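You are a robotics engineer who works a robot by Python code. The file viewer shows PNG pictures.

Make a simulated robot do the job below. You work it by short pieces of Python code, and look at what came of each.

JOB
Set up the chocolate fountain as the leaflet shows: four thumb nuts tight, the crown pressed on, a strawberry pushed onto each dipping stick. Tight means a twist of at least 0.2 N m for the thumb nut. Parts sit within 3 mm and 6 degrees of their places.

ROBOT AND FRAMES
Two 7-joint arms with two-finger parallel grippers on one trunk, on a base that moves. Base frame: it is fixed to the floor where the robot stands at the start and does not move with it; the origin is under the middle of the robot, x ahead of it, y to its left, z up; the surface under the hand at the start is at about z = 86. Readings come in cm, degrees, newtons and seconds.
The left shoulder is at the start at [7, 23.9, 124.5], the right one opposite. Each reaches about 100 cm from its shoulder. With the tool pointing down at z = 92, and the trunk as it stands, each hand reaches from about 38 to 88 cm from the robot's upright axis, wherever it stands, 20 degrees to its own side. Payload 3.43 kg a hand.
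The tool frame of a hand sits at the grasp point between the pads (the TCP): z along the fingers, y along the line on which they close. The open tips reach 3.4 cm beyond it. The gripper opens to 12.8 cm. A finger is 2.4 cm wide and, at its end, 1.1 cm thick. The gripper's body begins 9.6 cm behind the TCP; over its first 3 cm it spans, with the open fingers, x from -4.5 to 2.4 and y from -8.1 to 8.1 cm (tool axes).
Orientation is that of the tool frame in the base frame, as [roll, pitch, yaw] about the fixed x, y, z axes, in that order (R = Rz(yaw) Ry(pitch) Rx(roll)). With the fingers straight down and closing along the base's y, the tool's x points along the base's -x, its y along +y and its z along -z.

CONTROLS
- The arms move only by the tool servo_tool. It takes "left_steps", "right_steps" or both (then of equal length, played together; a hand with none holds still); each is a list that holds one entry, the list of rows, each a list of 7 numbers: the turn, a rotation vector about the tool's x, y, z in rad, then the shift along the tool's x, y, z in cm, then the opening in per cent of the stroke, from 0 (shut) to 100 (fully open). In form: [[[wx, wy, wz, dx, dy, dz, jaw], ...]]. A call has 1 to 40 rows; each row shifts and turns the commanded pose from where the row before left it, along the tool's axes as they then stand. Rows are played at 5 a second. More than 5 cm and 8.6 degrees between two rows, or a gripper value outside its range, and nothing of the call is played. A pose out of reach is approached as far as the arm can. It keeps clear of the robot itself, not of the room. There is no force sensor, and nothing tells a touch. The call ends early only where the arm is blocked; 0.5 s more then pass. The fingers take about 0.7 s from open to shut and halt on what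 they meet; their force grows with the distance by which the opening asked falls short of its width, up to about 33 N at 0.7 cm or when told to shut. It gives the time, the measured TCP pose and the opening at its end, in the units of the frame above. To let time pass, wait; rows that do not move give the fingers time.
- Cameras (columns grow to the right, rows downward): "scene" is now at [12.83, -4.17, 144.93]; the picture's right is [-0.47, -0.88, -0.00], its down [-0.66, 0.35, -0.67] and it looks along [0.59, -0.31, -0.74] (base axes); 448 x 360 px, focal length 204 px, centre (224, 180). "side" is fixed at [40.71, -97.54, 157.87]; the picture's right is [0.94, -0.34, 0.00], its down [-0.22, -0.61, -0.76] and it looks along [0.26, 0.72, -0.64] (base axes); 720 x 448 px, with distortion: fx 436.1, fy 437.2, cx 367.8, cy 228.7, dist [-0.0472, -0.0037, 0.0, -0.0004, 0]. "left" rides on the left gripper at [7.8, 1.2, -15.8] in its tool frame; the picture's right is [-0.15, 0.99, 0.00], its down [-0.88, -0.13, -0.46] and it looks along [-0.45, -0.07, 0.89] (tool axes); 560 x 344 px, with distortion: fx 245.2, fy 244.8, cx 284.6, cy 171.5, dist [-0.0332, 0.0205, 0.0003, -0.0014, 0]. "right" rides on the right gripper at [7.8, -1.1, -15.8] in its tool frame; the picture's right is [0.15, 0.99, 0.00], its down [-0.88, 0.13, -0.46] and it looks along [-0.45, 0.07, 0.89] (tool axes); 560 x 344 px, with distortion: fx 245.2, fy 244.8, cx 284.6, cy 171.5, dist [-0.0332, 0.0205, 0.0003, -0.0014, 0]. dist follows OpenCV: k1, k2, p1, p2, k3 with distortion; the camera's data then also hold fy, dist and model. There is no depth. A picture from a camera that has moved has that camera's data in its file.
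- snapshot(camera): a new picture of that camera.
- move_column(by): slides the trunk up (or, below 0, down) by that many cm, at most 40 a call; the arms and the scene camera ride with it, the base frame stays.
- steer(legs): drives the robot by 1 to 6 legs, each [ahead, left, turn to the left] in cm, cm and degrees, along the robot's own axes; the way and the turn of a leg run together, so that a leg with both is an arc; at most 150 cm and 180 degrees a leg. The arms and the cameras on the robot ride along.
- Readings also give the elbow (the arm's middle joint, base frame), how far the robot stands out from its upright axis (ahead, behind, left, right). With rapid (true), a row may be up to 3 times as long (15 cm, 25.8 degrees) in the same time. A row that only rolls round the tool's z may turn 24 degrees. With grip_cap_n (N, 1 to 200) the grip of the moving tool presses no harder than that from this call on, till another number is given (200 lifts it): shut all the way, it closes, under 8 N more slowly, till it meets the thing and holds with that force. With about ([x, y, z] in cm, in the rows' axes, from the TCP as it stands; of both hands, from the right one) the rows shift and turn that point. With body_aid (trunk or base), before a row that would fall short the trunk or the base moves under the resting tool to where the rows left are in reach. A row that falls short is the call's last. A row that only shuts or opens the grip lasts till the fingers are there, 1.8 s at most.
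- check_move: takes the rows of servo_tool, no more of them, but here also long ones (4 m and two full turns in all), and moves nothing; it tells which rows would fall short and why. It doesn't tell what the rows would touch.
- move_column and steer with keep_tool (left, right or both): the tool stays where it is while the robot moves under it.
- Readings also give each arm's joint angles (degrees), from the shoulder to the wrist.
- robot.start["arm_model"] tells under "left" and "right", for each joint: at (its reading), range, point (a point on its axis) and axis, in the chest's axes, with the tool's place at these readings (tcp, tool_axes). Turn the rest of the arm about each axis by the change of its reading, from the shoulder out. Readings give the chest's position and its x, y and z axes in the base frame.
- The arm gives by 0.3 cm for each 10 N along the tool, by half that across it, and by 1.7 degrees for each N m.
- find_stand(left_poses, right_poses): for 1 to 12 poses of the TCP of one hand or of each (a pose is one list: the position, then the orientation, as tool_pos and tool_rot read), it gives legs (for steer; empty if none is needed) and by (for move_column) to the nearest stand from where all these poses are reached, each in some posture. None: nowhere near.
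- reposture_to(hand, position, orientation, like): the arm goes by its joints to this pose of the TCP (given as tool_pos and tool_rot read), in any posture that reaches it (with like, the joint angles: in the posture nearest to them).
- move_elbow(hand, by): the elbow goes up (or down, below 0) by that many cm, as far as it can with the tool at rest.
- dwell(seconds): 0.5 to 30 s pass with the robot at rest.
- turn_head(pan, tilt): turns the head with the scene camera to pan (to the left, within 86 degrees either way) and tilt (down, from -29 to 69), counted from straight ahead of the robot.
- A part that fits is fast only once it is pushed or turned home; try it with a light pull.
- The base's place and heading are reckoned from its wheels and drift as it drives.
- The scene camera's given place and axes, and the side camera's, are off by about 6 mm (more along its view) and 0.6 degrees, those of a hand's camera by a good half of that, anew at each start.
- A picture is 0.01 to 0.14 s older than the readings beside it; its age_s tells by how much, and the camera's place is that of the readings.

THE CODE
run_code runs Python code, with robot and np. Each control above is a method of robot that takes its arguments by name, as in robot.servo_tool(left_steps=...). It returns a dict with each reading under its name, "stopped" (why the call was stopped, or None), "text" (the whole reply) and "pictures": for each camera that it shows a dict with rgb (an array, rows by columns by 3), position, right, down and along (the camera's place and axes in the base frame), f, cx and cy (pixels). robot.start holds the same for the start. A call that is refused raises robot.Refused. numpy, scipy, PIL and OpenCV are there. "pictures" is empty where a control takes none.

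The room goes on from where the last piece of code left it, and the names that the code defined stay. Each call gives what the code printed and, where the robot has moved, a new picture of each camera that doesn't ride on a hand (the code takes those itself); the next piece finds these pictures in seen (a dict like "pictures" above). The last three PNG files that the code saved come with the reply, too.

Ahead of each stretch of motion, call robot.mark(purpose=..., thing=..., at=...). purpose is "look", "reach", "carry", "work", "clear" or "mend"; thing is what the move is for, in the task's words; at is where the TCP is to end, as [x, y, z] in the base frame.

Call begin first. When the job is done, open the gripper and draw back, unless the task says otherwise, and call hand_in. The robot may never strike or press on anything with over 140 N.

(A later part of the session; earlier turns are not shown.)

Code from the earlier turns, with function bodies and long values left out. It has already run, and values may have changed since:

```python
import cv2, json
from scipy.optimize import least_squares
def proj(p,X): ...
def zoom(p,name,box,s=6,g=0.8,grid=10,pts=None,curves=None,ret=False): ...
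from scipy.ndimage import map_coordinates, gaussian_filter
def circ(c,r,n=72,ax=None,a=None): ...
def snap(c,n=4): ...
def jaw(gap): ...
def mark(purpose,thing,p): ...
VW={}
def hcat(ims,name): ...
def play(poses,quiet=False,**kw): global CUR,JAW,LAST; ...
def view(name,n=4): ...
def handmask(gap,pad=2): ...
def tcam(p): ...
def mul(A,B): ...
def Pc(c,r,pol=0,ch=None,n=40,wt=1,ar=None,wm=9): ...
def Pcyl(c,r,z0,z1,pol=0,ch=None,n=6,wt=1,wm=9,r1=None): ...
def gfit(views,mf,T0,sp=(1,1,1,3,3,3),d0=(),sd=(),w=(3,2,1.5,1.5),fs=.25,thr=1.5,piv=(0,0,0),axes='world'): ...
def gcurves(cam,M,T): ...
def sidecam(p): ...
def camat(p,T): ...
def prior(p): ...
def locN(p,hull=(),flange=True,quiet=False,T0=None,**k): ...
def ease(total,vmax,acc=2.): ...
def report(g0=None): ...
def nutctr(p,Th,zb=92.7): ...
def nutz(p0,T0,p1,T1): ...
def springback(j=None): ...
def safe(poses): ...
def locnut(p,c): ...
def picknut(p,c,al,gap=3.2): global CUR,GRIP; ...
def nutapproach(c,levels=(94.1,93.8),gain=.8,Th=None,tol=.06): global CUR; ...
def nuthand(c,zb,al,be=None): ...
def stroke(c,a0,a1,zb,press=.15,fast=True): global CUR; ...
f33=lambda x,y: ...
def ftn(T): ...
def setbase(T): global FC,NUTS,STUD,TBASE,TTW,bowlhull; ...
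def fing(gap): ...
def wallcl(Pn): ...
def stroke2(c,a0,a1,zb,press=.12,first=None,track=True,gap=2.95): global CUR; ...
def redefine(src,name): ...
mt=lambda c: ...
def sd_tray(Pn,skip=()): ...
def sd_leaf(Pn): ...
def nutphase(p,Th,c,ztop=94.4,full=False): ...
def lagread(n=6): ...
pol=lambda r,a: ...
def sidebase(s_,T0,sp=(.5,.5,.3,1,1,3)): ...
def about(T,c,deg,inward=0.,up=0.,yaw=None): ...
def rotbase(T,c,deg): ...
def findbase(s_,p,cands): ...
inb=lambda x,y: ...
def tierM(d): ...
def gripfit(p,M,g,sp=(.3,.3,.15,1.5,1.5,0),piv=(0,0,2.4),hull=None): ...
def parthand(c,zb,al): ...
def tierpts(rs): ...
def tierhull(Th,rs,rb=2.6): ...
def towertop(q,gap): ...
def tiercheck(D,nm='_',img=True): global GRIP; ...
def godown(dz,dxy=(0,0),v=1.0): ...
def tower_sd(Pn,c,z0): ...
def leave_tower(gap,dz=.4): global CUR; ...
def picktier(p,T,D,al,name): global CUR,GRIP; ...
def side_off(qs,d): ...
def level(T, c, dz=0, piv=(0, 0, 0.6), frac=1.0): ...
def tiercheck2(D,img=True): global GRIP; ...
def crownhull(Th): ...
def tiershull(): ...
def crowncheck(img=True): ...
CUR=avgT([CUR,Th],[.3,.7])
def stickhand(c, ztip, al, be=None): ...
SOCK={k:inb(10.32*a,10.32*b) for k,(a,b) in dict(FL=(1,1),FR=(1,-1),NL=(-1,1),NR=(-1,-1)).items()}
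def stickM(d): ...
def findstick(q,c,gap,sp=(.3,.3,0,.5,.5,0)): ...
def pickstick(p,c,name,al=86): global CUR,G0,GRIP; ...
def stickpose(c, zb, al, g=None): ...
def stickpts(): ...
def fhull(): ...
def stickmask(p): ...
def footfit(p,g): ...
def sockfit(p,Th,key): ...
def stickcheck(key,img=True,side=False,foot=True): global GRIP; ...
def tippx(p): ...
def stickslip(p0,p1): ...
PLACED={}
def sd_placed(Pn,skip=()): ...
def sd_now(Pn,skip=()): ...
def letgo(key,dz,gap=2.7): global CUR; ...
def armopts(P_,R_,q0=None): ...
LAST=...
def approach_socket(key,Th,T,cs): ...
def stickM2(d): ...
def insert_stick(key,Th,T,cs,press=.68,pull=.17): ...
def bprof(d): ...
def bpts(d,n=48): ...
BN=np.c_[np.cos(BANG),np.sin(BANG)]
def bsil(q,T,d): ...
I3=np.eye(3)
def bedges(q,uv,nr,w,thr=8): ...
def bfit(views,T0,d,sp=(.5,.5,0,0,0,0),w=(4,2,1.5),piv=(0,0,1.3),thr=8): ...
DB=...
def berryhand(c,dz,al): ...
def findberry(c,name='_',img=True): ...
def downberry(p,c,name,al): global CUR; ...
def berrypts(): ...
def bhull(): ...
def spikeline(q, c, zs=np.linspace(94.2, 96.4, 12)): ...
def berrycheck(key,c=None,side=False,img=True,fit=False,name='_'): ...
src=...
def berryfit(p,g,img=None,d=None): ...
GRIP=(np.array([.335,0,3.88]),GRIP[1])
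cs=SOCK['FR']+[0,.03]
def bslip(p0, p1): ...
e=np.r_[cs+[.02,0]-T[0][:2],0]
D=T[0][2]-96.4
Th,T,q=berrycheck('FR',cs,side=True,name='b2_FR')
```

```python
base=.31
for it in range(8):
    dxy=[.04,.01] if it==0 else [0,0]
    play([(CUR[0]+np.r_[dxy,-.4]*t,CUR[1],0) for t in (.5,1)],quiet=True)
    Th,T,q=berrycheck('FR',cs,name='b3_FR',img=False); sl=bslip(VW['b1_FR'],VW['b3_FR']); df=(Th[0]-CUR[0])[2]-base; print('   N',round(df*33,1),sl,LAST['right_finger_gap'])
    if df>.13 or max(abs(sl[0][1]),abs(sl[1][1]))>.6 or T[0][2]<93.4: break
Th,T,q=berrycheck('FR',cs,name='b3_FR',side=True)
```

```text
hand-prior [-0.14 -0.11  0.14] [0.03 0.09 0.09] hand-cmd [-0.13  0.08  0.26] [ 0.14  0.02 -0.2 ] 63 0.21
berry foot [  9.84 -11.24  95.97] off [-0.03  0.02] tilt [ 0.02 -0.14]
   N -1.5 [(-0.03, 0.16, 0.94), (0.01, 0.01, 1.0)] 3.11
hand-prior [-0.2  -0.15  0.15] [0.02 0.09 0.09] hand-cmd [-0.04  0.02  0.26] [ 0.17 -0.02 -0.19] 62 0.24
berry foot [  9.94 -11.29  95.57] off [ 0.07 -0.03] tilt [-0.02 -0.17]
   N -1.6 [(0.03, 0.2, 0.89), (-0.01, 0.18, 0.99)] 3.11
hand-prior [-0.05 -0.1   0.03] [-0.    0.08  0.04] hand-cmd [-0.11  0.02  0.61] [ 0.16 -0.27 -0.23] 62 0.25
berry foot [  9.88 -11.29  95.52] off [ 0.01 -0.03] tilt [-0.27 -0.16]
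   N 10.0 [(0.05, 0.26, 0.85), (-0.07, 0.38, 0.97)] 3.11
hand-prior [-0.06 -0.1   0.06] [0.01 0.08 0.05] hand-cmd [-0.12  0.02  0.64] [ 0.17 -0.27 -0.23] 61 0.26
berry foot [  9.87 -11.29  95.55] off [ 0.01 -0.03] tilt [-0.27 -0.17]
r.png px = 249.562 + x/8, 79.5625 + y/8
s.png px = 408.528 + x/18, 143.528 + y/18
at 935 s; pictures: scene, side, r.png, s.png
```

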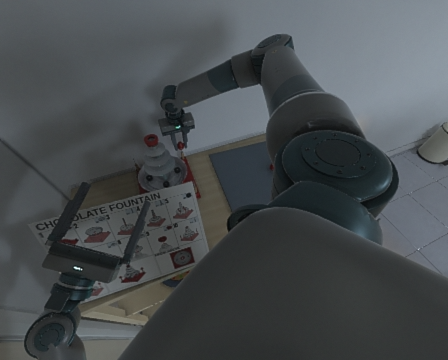

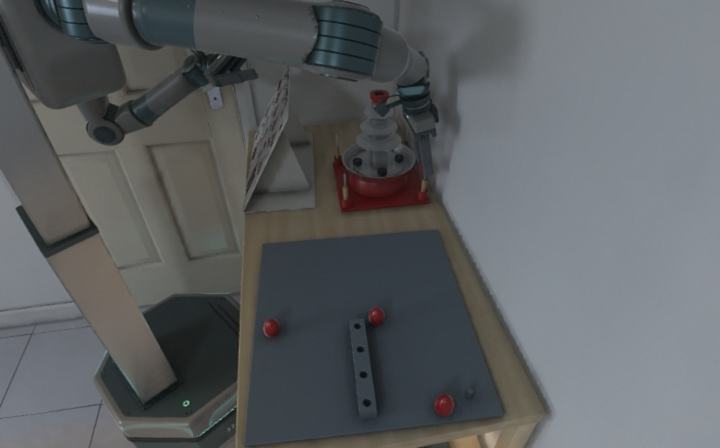

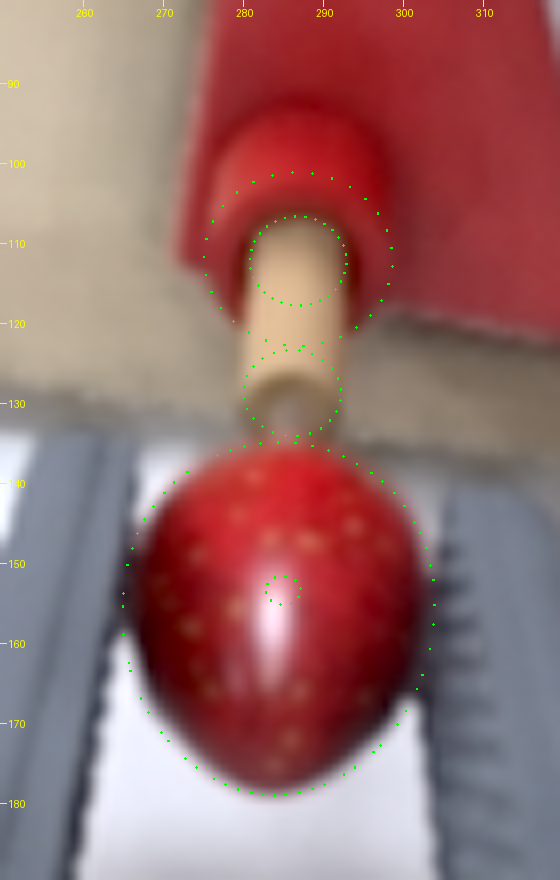

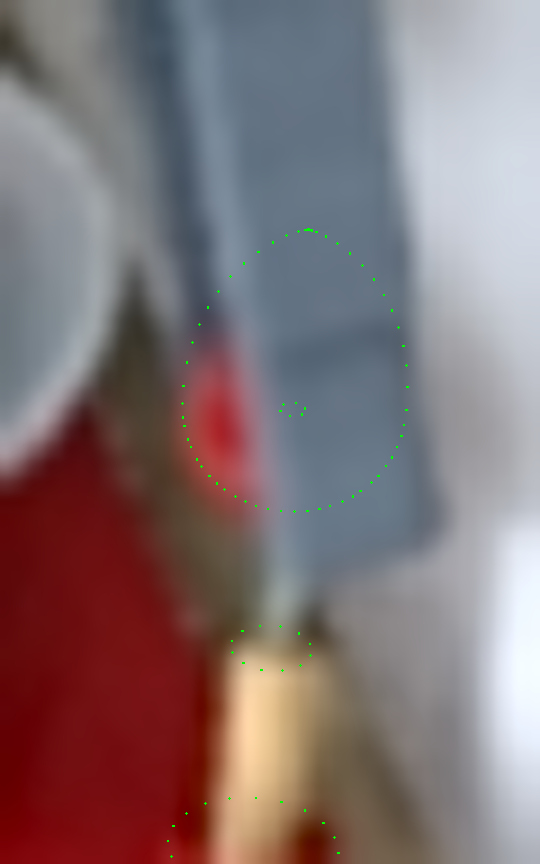

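```python
src='''
def handlefit(q,key,zmax=92.4,show=None):
    # handle: both flanks and the near edge of its top face
    c=SOCK[key]; M=[Pcyl((0,0),.58,2.9,zmax-86.85,1,[.5,1,.5],10,1,wm=2),Pc((0,0,5.9),.5,0,None,14,1,('near',50),wm=3.5)]
    T,_,i=gfit([(q,None)],lambda d:M,(np.r_[c,86.85],np.eye(3)),sp=(.03,.03,0,3,3,0),piv=(0,0,1.2),w=(3.5,2,1.5))
    top=T[0]+T[1]@[0,0,5.9]; tip=T[0]+T[1]@[0,0,9.95]; print('handle top off',top[:2]-c,'tip off',tip[:2]-c,i['n'],i['inl'],i['med'])
    if show is not None: show.append(zoom(q,'',(268,92,304,145),9,curves=gcurves(q,M,T),g=.7,ret=True))
    return tip[:2]
'''
exec(src); ims=[]; QQ={}
for n in ('hov_FR','b1_FR','b2_FR','b3_FR'):
    p=VW[n]; Th_=locN(p,hull=[prior(p)[0]+berrypts()@prior(p)[1].T],quiet=True); QQ[n]=camat(p,Th_); handlefit(QQ[n],'FR',show=ims)
hcat(ims,'r.png')
hcat([zoom(VW[n],'',(260,128,308,184),12,g=.7,ret=True) for n in ('b1_FR','b3_FR')],'s.png')
SB3=snap('side',30)
```

```text
handle top off [0.03 0.01] tip off [0.07 0.01] 34 32 0.13
handle top off [ 0.05 -0.01] tip off [ 0.09 -0.02] 34 33 0.12
handle top off [0.11 0.  ] tip off [0.2  0.01] 33 29 0.12
handle top off [ 0.19 -0.  ] tip off [0.36 0.  ] 33 28 0.1
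at 935 s; pictures: r.png, s.png
```

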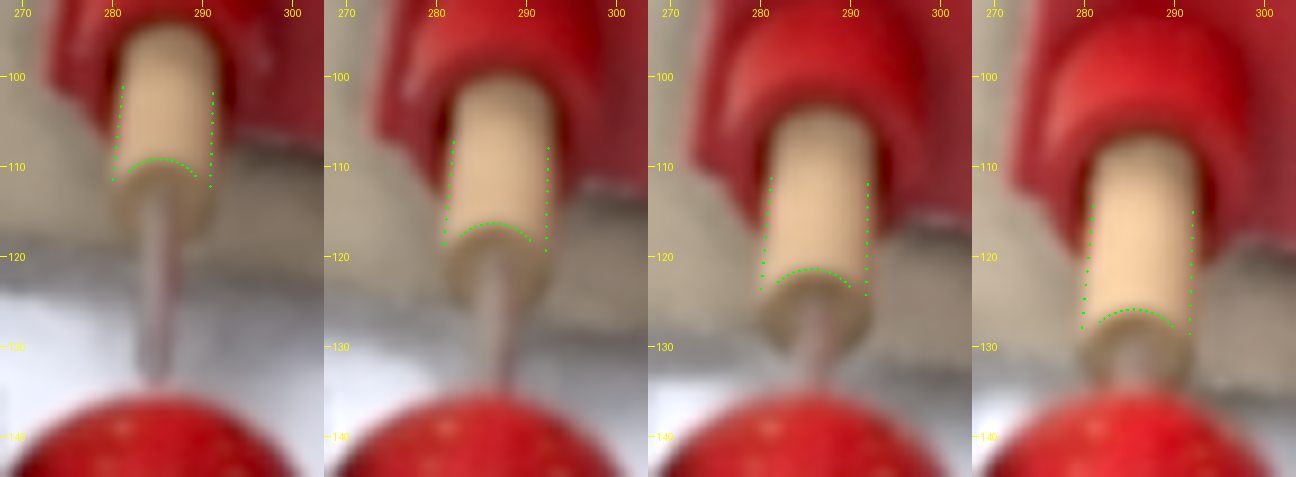

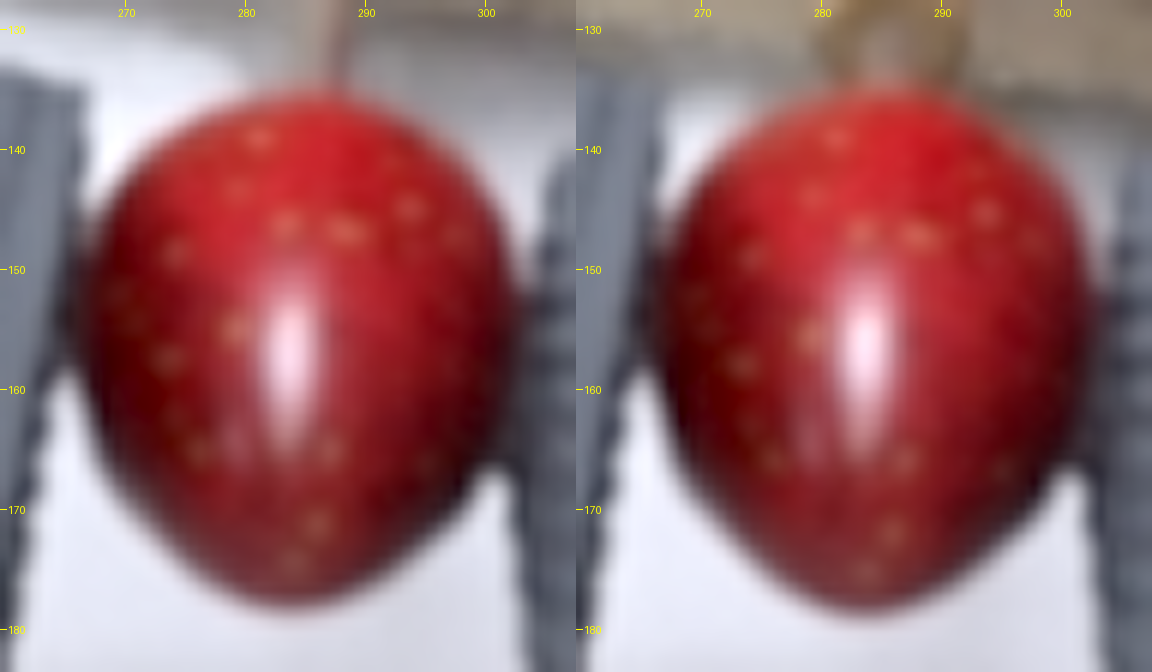

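```python
mark('work','strawberry',CUR[0]+[-.25,0,-.3])
play([(CUR[0]+np.array(e),CUR[1],0) for e in ([-.1,0,0],[-.2,0,-.03],[-.25,0,-.15],[-.25,0,-.28])],quiet=True,grip_cap_n=22)
Th,T,q=berrycheck('FR',cs,name='b4_FR',side=True); sl=bslip(VW['b1_FR'],VW['b4_FR']); df=(Th[0]-CUR[0])[2]-.28; print('   N',round(df*33,1),sl,LAST['right_finger_gap']); handlefit(q,'FR')
```

```text
hand-prior [-0.14 -0.12  0.13] [0.04 0.07 0.08] hand-cmd [-0.1   0.13  0.84] [-0.03 -0.46 -0.13] 60 0.21
berry foot [  9.65 -11.2   95.46] off [-0.21  0.06] tilt [-0.46  0.03]
r.png px = 249.562 + x/8, 79.5625 + y/8
s.png px = 408.528 + x/18, 143.528 + y/18
   N 18.3 [(0.12, 0.8, 0.85), (0.03, 0.9, 1.0)] 3.09
handle top off [0.04 0.06] tip off [0.08 0.12] 31 29 0.12
at 936 s; pictures: scene, side, r.png, s.png
```

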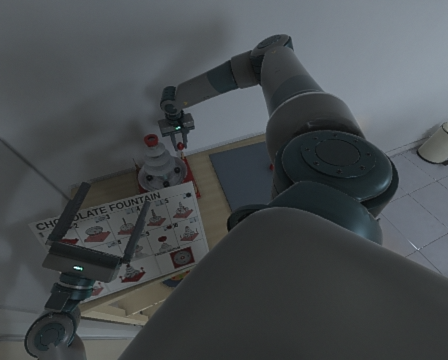

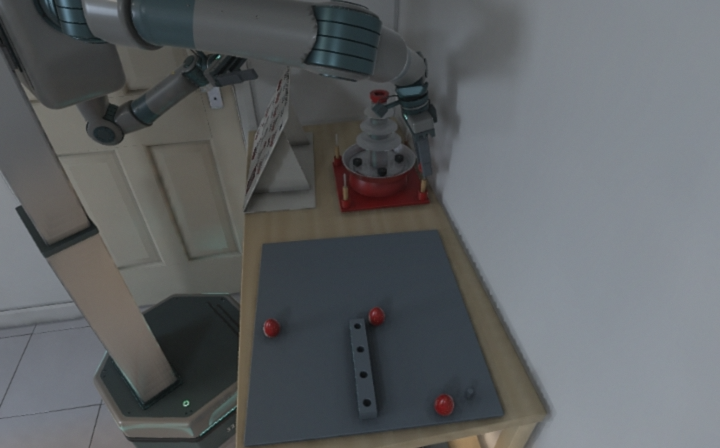

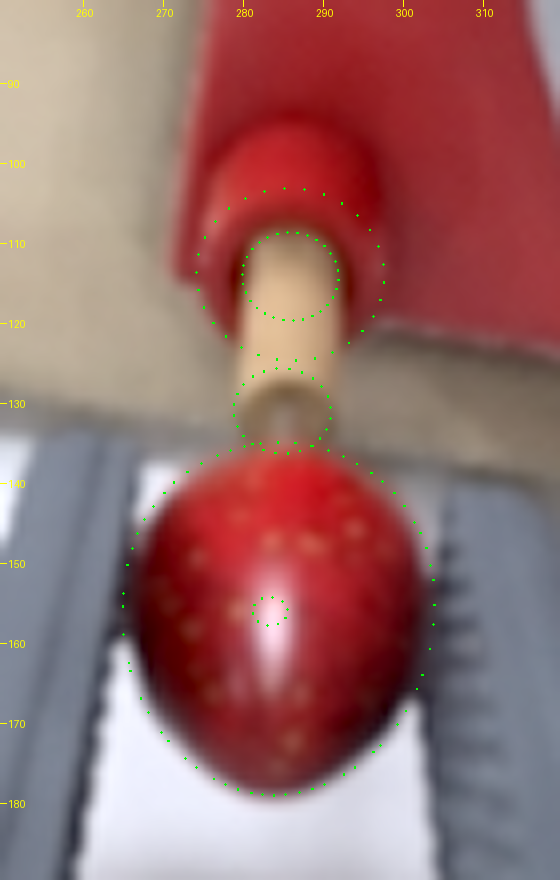

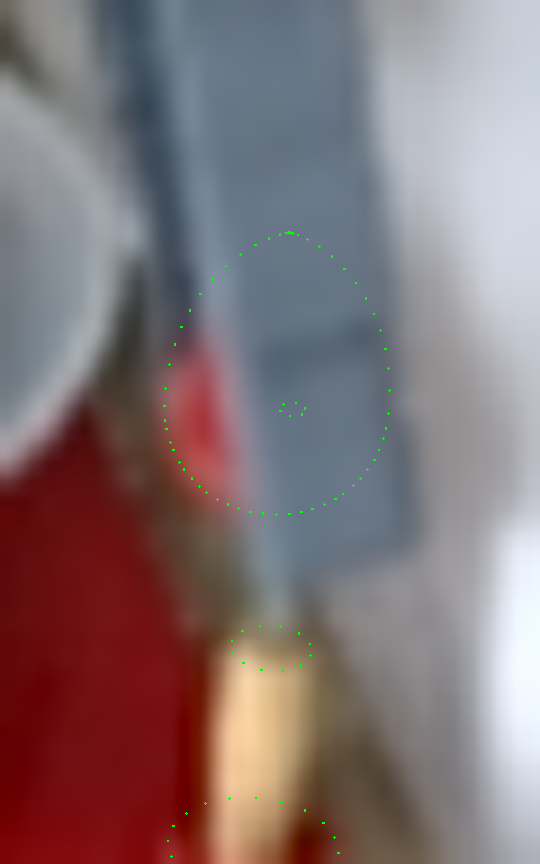

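```python
godown(df,(0,-.07),v=.35)
Th0,T0_,q0=berrycheck('FR',cs,name='b5_FR',img=False); print('   N',round(((Th0[0]-CUR[0])[2]-.28)*33,1),bslip(VW['b1_FR'],VW['b5_FR'])); handlefit(q0,'FR')
play([(CUR[0]+[0,0,z],CUR[1],0) for z in (.03,.15,.3,.35)],quiet=True,grip_cap_n=4)
Th,T,q=berrycheck('FR',cs,name='b6_FR',side=True); print('   N',round(((Th[0]-CUR[0])[2]-.28)*33,1),'hand rose',(Th[0]-Th0[0])[2],bslip(VW['b5_FR'],VW['b6_FR']),LAST['right_finger_gap']); handlefit(q,'FR')
hcat([zoom(VW[n],'',(260,100,308,184),9,g=.7,ret=True) for n in ('b5_FR','b6_FR')],'t.png')
```

```text
hand-prior [-0.16 -0.13  0.15] [0.03 0.08 0.06] hand-cmd [-0.05  0.11  0.25] [ 0.11 -0.14 -0.08] 60 0.2
berry foot [  9.68 -11.29  95.43] off [-0.18 -0.02] tilt [-0.14 -0.11]
   N -1.1 [(0.09, 1.24, 0.84), (0.05, 1.47, 0.96)]
handle top off [ 0.08 -0.01] tip off [ 0.15 -0.01] 33 29 0.12
hand-prior [-0.12 -0.05  0.08] [0.   0.07 0.06] hand-cmd [-0.05 -0.03  0.1 ] [ 0.21 -0.08 -0.12] 66 0.27
berry foot [  9.68 -11.42  95.63] off [-0.18 -0.15] tilt [-0.08 -0.21]
r.png px = 249.562 + x/8, 79.5625 + y/8
s.png px = 408.528 + x/18, 143.528 + y/18
   N -6.0 hand rose 0.20061940199383343 [(0.03, 0.01, 0.98), (-0.04, -0.06, 1.0)] 3.15
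handle top off [ 0.21 -0.13] tip off [ 0.38 -0.2 ] 33 25 0.12
at 938 s; pictures: scene, side, r.png, s.png, t.png
```

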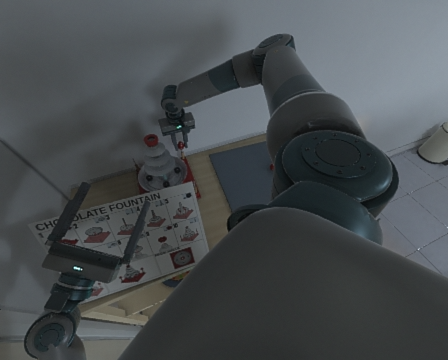

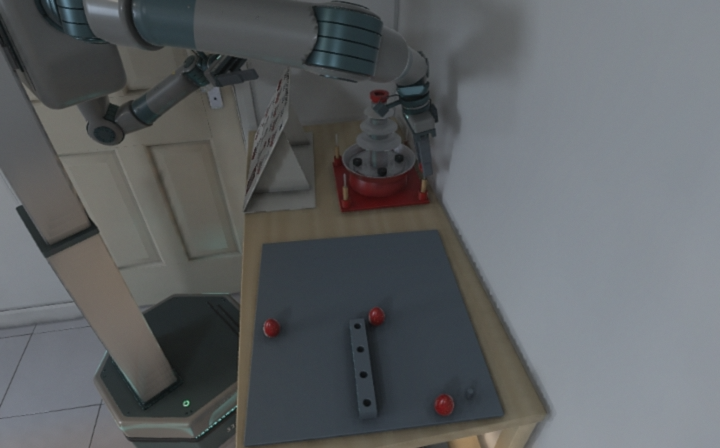

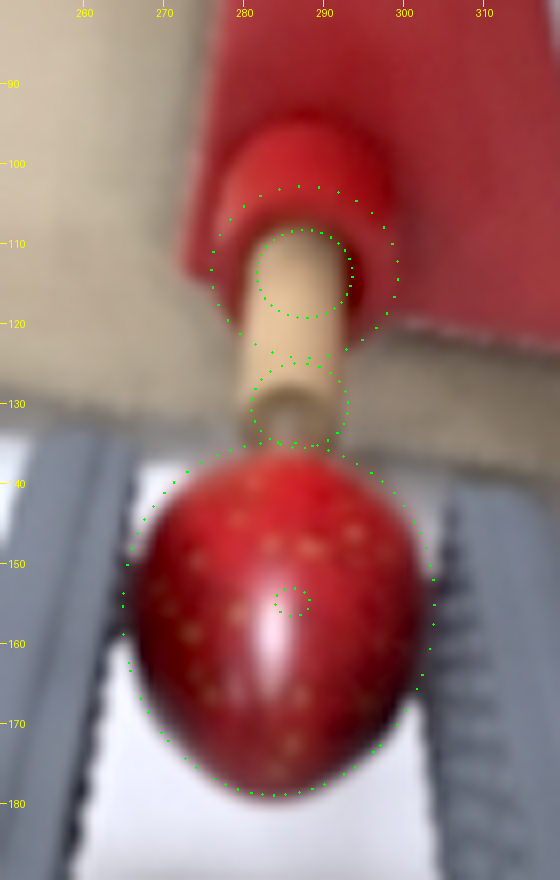

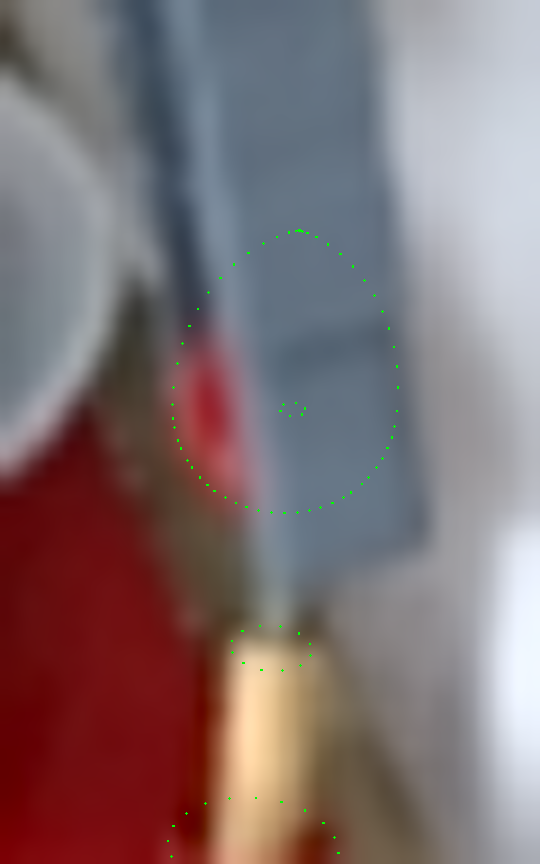

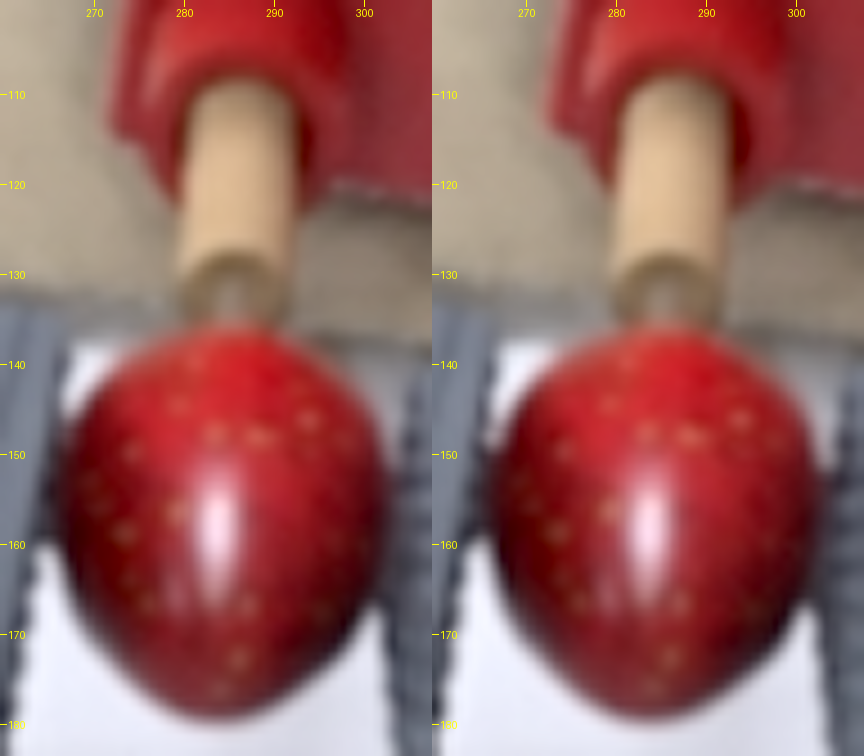

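```python
mark('mend','dipping stick',CUR[0]+[0,.13,2.6])
play([(CUR[0]+np.array([0,.13*min(1,z/.5),z]),CUR[1],0) for z in (.02,.2,.6,1.1,1.55,1.85,1.95)],quiet=True,grip_cap_n=20)
Th,T,q=berrycheck('FR',cs,name='b7_FR',side=True); print('   hand-cmd z',(Th[0]-CUR[0])[2],'hand rose',(Th[0]-Th0[0])[2],bslip(VW['b5_FR'],VW['b7_FR']),LAST['right_finger_gap'])
hcat([zoom(VW[n],'',(260,90,308,184),9,g=.7,ret=True) for n in ('b5_FR','b7_FR')],'t.png')
```

```text
hand-prior [-0.15 -0.03  0.07] [0.01 0.07 0.08] hand-cmd [-0.02  0.09  0.19] [-0.24  0.24  0.01] 71 0.23
berry foot [  9.68 -11.2   97.67] off [-0.18  0.07] tilt [0.24 0.24]
r.png px = 249.562 + x/8, 79.5625 + y/8
s.png px = 408.528 + x/18, 143.528 + y/18
   hand-cmd z 0.1941453031895577 hand rose 2.2470391777741128 [(0.04, -0.08, 0.85), (-0.04, -0.1, 1.0)] 3.08
at 940 s; pictures: scene, side, r.png, s.png, t.png
```

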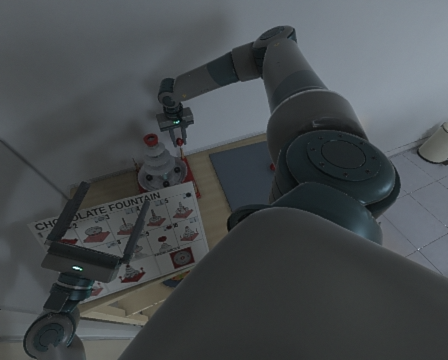

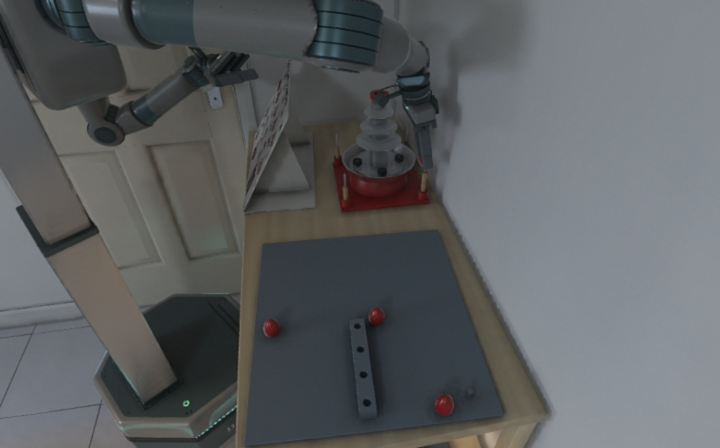

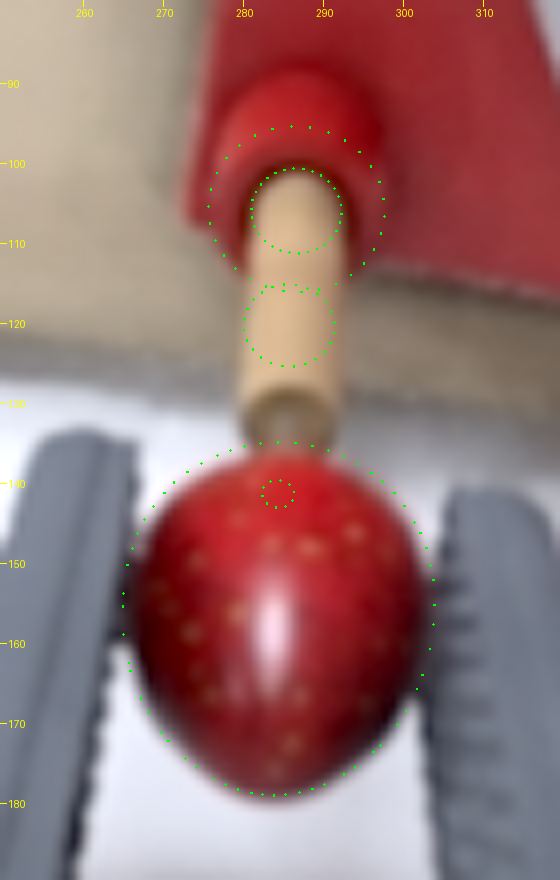

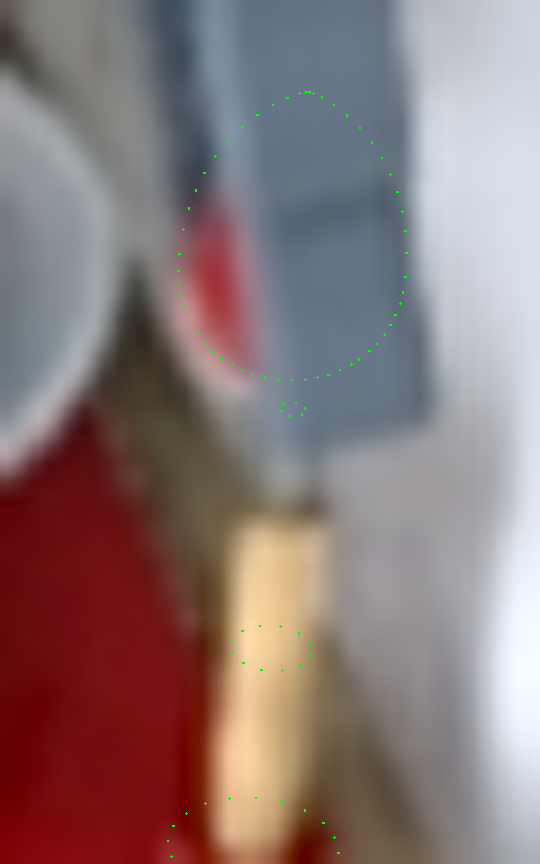

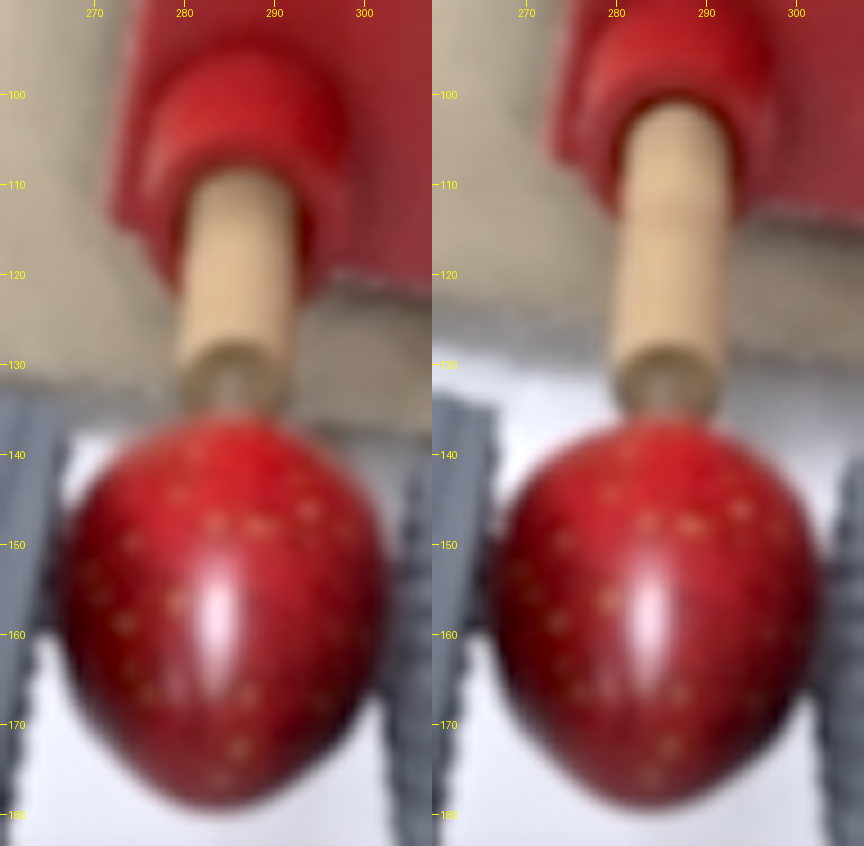

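```python
godown(.42,(0,-.03),v=.4)
Th,T,q=berrycheck('FR',cs,name='b8_FR',side=False); print('   hand-cmd z',(Th[0]-CUR[0])[2],'hand rose',(Th[0]-Th0[0])[2],bslip(VW['b5_FR'],VW['b8_FR']),LAST['right_finger_gap'])
hcat([zoom(VW[n],'',(270,90,302,140),16,g=.7,ret=True) for n in ('b7_FR','b8_FR')],'t.png')
qs=sidecam(snap('side',24)); u=proj(qs,np.r_[SOCK['FR'],89.2])[0]; x0,y0=int(u[0])-12,int(u[1])-22
zoom(qs,'s.png',(x0,y0,x0+24,y0+32),24,grid=0,g=.8)
```

```text
hand-prior [-0.08 -0.03  0.05] [-0.01  0.05  0.12] hand-cmd [-0.09  0.11  0.19] [-0.22  0.23 -0.  ] 72 0.24
berry foot [  9.62 -11.2   98.09] off [-0.25  0.06] tilt [0.23 0.22]
r.png px = 249.562 + x/8, 79.5625 + y/8
   hand-cmd z 0.19418121261129784 hand rose 2.6670750871958546 [(0.06, -0.09, 0.85), (-0.03, -0.09, 1.0)] 3.08
s.png px = 409.521 + x/24, 167.521 + y/24
at 941 s; pictures: scene, side, r.png, t.png, s.png
```

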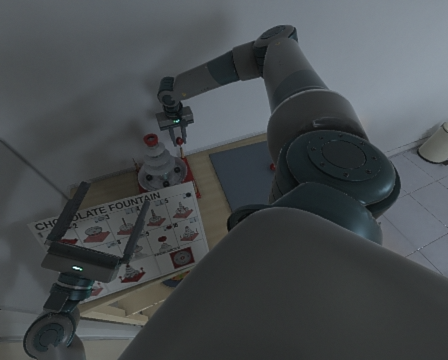

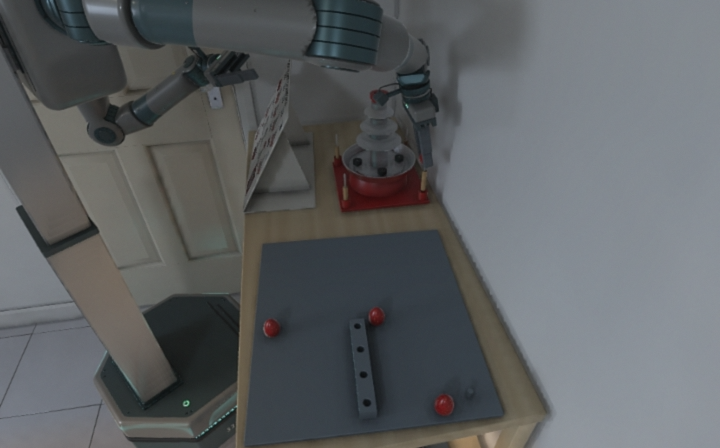

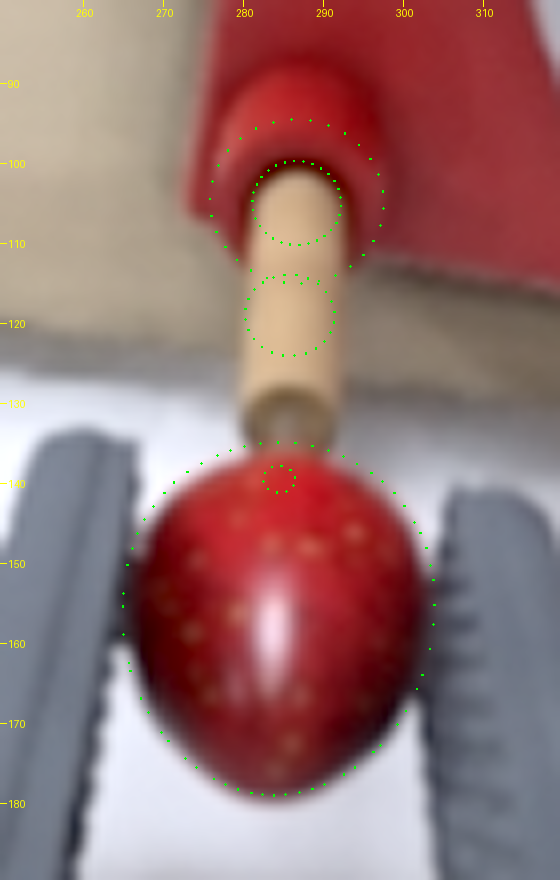

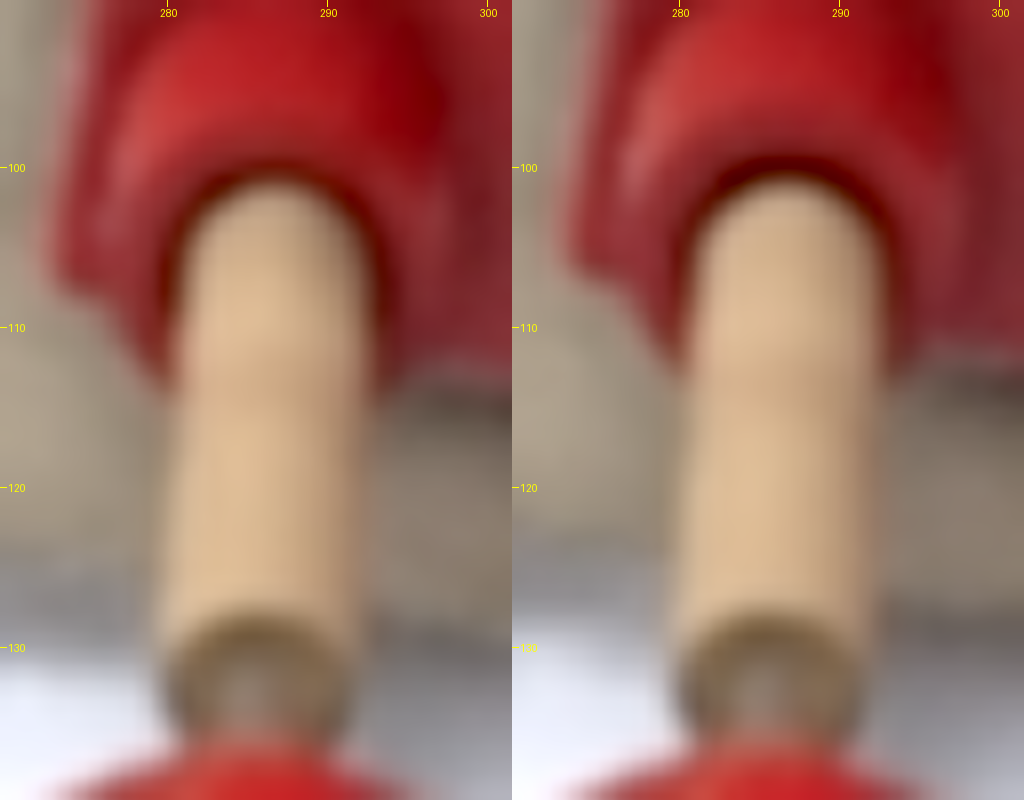

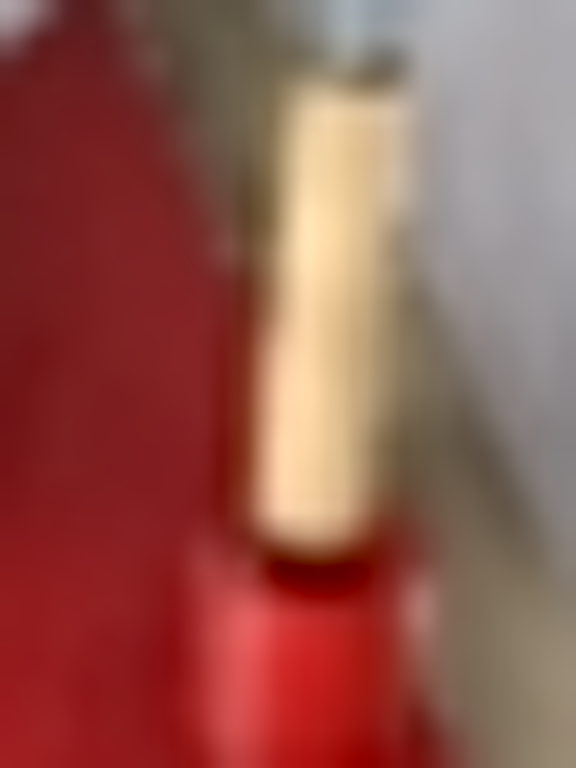

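```python
mark('mend','dipping stick',CUR[0]-[0,0,2.7])
godown(-.9,(.02,0),v=.4); Th,T,q=berrycheck('FR',cs,name='_',img=False); d=(Th[0]-CUR[0])[2]; sl=bslip(VW['b8_FR'],VW['_']); print(d,sl)
assert d<.36 and abs(sl[1][1])<.5
d1=95.45-T[0][2]
play([(CUR[0]+np.array([.02,-.03,0])*min(1,z/d1)+[0,0,z],CUR[1],0) for z in list(d1*ease(abs(d1),.7,1.5)[:-1])+[d1,d1-.3,d1-.52,d1-.65]],quiet=True,grip_cap_n=26)
Th,T,q=berrycheck('FR',cs,name='b9_FR',side=True); df=(Th[0]-CUR[0])[2]-.27; print('   N',round(df*33,1),bslip(VW['b5_FR'],VW['b9_FR']),LAST['right_finger_gap']); handlefit(q,'FR')
```

```text
hand-prior [-0.12 -0.08  0.03] [-0.01  0.07  0.09] hand-cmd [-0.08  0.02  0.26] [-0.17  0.17 -0.11] 64 0.24
berry foot [  9.65 -11.29  97.26] off [-0.21 -0.03] tilt [0.17 0.17]
0.25746323156357676 [(-0.09, 0.04, 0.99), (-0.02, -0.01, 1.0)]
hand-prior [-0.16 -0.15  0.05] [0.   0.08 0.07] hand-cmd [-0.05  0.07  0.81] [ 0.23 -0.25 -0.09] 62 0.26
berry foot [  9.73 -11.24  95.36] off [-0.13  0.02] tilt [-0.25 -0.23]
r.png px = 249.562 + x/8, 79.5625 + y/8
s.png px = 408.528 + x/18, 143.528 + y/18
   N 17.8 [(0.02, 0.03, 0.98), (-0.04, 0.04, 1.0)] 3.07
handle top off [0.09 0.04] tip off [0.17 0.08] 33 29 0.11
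at 944 s; pictures: scene, side, r.png, s.png
```

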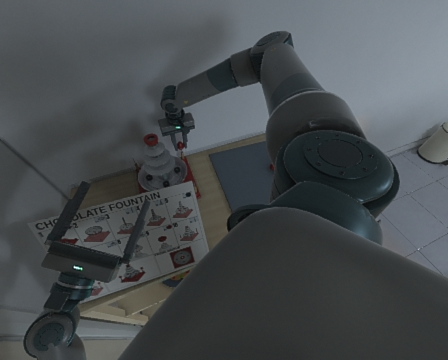

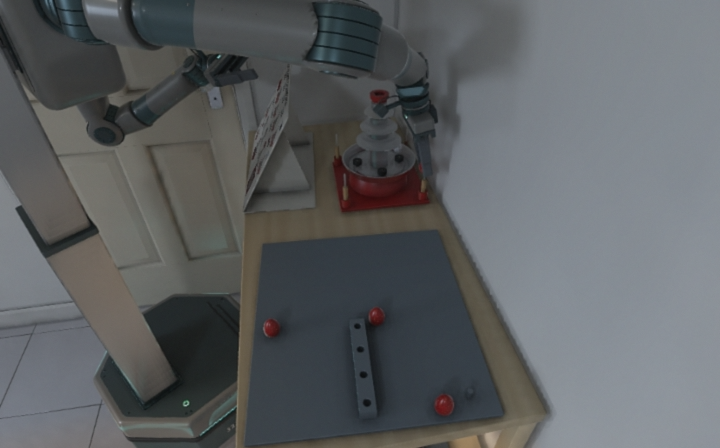

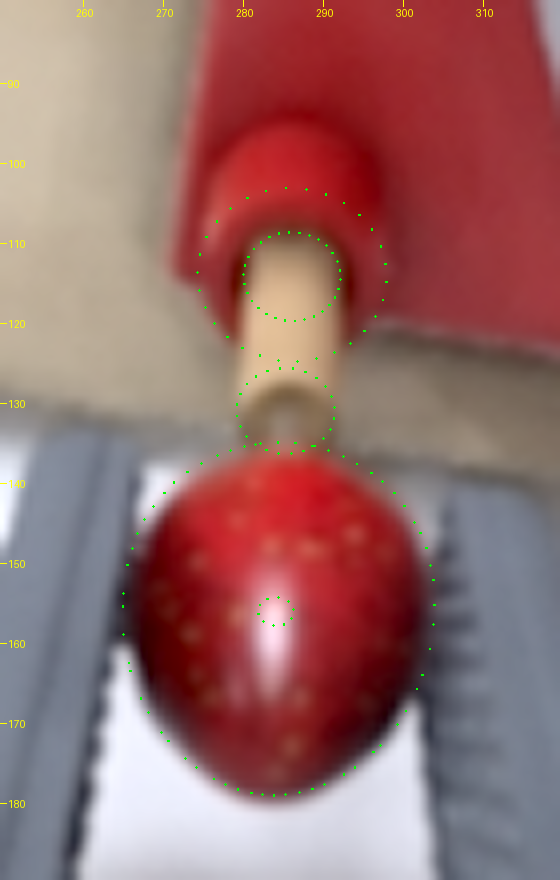

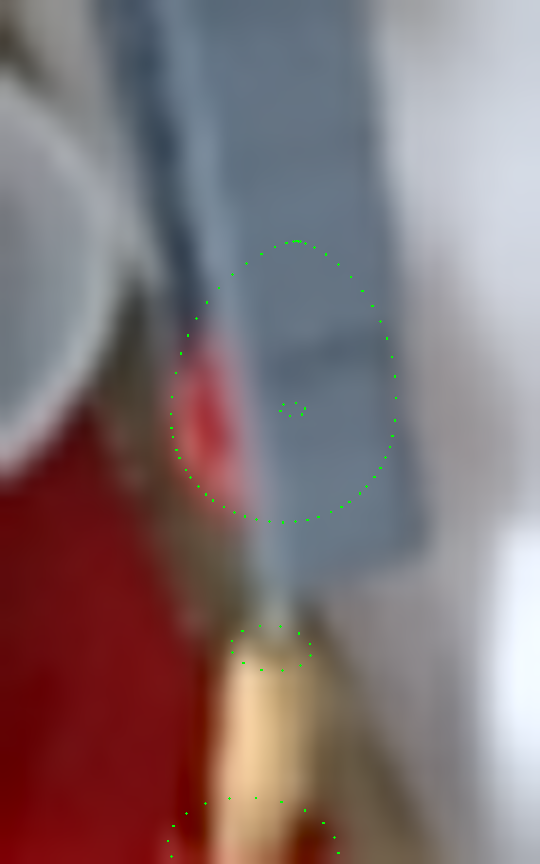

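```python
mark('work','strawberry',CUR[0]+[0,0,.8])
play([(CUR[0]+np.array(e),CUR[1],0) for e in ([0,0,-.12],[0,0,-.17],[0,0,-.17],[-.02,-.01,.05],[-.04,-.02,.35],[-.05,-.02,df-.02])],quiet=True)
Th0,T0_,q0=berrycheck('FR',cs,name='b10_FR',img=False); print('   N',round(((Th0[0]-CUR[0])[2]-.27)*33,1),bslip(VW['b9_FR'],VW['b10_FR'])); handlefit(q0,'FR'); S0=sidecam(snap('side',24))
play([(CUR[0]+[0,0,z],CUR[1],0) for z in (.02,.12,.25,.35)],quiet=True,grip_cap_n=3)
Th,T,q=berrycheck('FR',cs,name='b11_FR',img=False); print('   N',round(((Th[0]-CUR[0])[2]-.27)*33,1),'hand rose',(Th[0]-Th0[0])[2],bslip(VW['b10_FR'],VW['b11_FR']),LAST['right_finger_gap']); handlefit(q,'FR'); S1=sidecam(snap('side',24))
hcat([zoom(VW[n],'',(260,100,308,184),9,g=.7,ret=True) for n in ('b10_FR','b11_FR')],'t.png')
u=proj(S0,np.r_[SOCK['FR'],92])[0]; x0,y0=int(u[0])-10,int(u[1])-18
hcat([zoom(s_,'',(x0,y0,x0+20,y0+32),24,grid=0,g=.8,ret=True,curves=[proj(S0,circ([*SOCK['FR'],92.75],.58,12))]) for s_ in (S0,S1)],'s.png')
```

```text
hand-prior [-0.21 -0.11  0.05] [0.   0.08 0.06] hand-cmd [-0.06  0.15  0.25] [ 0.13 -0.21 -0.02] 59 0.23
berry foot [  9.67 -11.19  95.31] off [-0.2   0.07] tilt [-0.21 -0.13]
   N -0.7 [(-0.15, 0.36, 0.94), (0.25, 0.49, 0.96)]
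handle top off [0.06 0.06] tip off [0.11 0.12] 33 29 0.11
hand-prior [-0.21 -0.09  0.01] [-0.    0.08  0.08] hand-cmd [-0.05  0.04  0.1 ] [ 0.28 -0.08  0.05] 62 0.24
berry foot [  9.67 -11.29  95.51] off [-0.19 -0.03] tilt [-0.08 -0.28]
   N -5.7 hand rose 0.20068839782679504 [(0.01, 0.03, 0.98), (-0.08, -0.06, 1.0)] 3.14
handle top off [ 0.19 -0.04] tip off [ 0.36 -0.05] 33 28 0.12
at 947 s; pictures: scene, side, t.png, s.png
```

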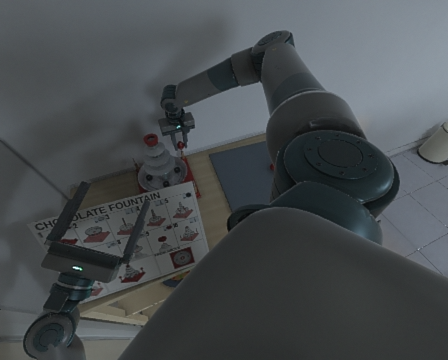

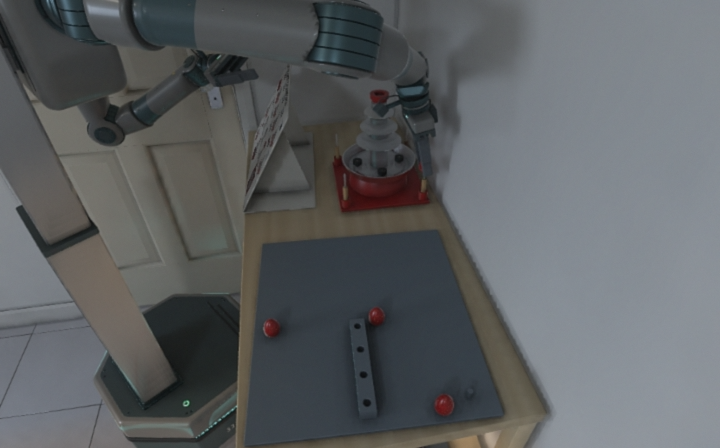

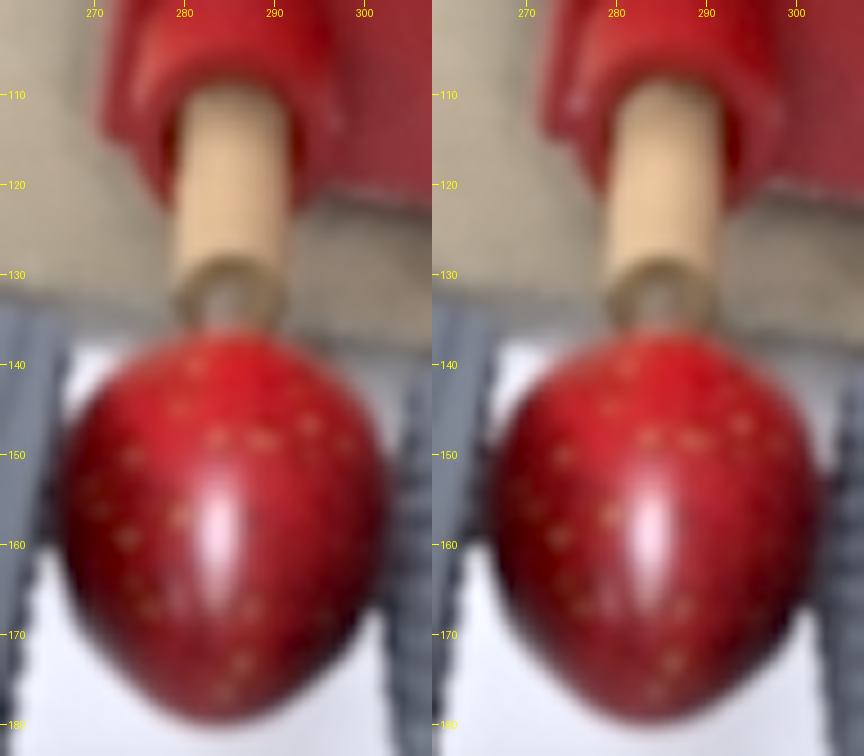

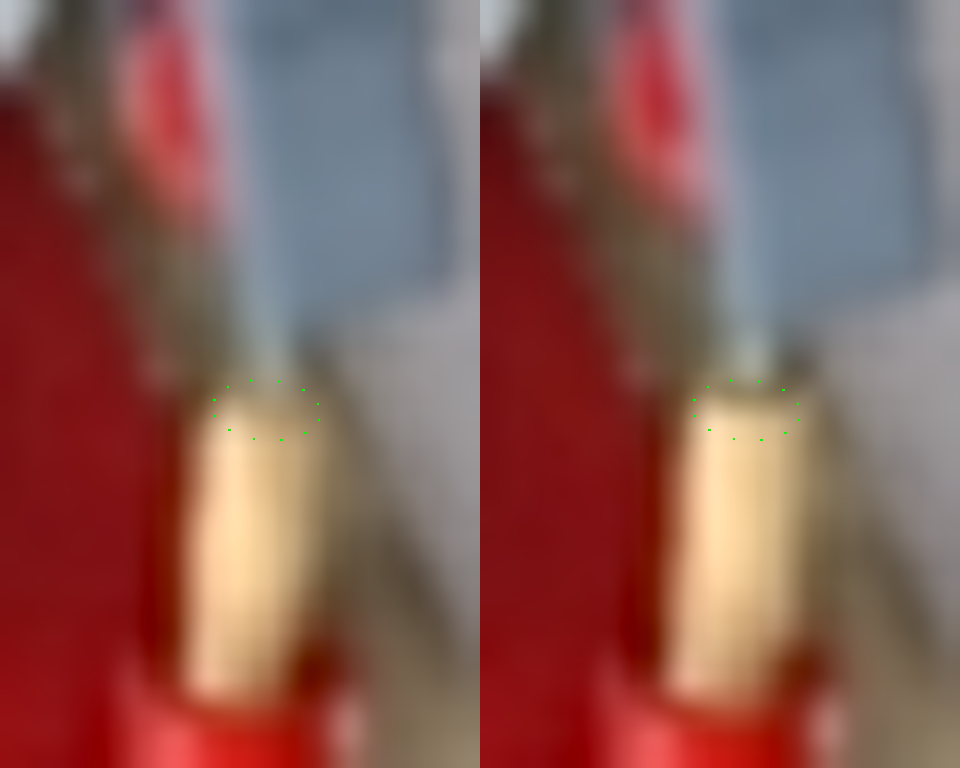

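```python
mark('clear','strawberry',CUR[0]+[0,0,7])
dn=(CUR[0]+[-.02,0,-.42],CUR[1]); play([(CUR[0]+[-.01,0,-.25],CUR[1],0),(*dn,0),(*dn,jaw(4.8))],quiet=True); PLACED['FR']='berry'
def berryrest(key,name):
    p=view(name,10); Th=locN(p,hull=[np.concatenate([circ([*SOCK[key],z],1.7,12) for z in (95.5,99.5)])]); q=camat(p,Th); c=SOCK[key]
    T,i=bfit([(q,handmask(p['gap'],0))],(np.r_[c,95.55],I3),DB,w=(3,2,1.5)); print('berry rests',T[0],'off',T[0][:2]-c,i); handlefit(q,key)
    zoom(q,'r.png',(245,95,325,195),8,curves=[proj(q,circ([*c,89.23],r,30)) for r in (.64,1.25)]+[proj(q,circ([*c,92.75],.58,24)),bsil(q,T,DB)],g=.7); return Th,T
Th,T=berryrest('FR','rb_FR')
# the crown's pull test again, from the stored views
for n in ('o1','o2','o3','o4'):
    p=VW[n]; print(n,'cmd',p['cmd'][0],'read-cmd',p['tcp'][0]-p['cmd'][0],'prior-cmd',prior(p)[0]-p['cmd'][0],p['gap'])
```

```text
hand-prior [-0.12 -0.13  0.13] [0.02 0.08 0.06] hand-cmd [-0.1   0.    0.14] [0.24 0.   0.07] 64 0.25
berry rests [  9.71 -11.37  95.55] off [-0.15 -0.07] {'n': 59, 'inl': 18, 'med': 0.6, 'mean': 0.6}
handle top off [ 0.12 -0.1 ] tip off [ 0.22 -0.14] 33 27 0.11
r.png px = 244.562 + x/8, 94.5625 + y/8
o1 cmd [-11.03 -66.16  95.4 ] read-cmd [ 0.17 -0.03 -0.29] prior-cmd [ 0.15  0.01 -0.26] 6.37
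o2 cmd [-11.09 -66.03  90.7 ] read-cmd [ 0.01 -0.09  0.01] prior-cmd [-0.03  0.    0.07] 4.59
o3 cmd [  0.05  -0.65 117.03] read-cmd [-0.05 -0.05  0.18] prior-cmd [-0.   -0.01  0.13] 4.59
o4 cmd [ -0.05  -0.59 114.88] read-cmd [ 0.   -0.    0.17] prior-cmd [ 0.03 -0.04  0.21] 5.66
at 948 s; pictures: scene, side, r.png
```

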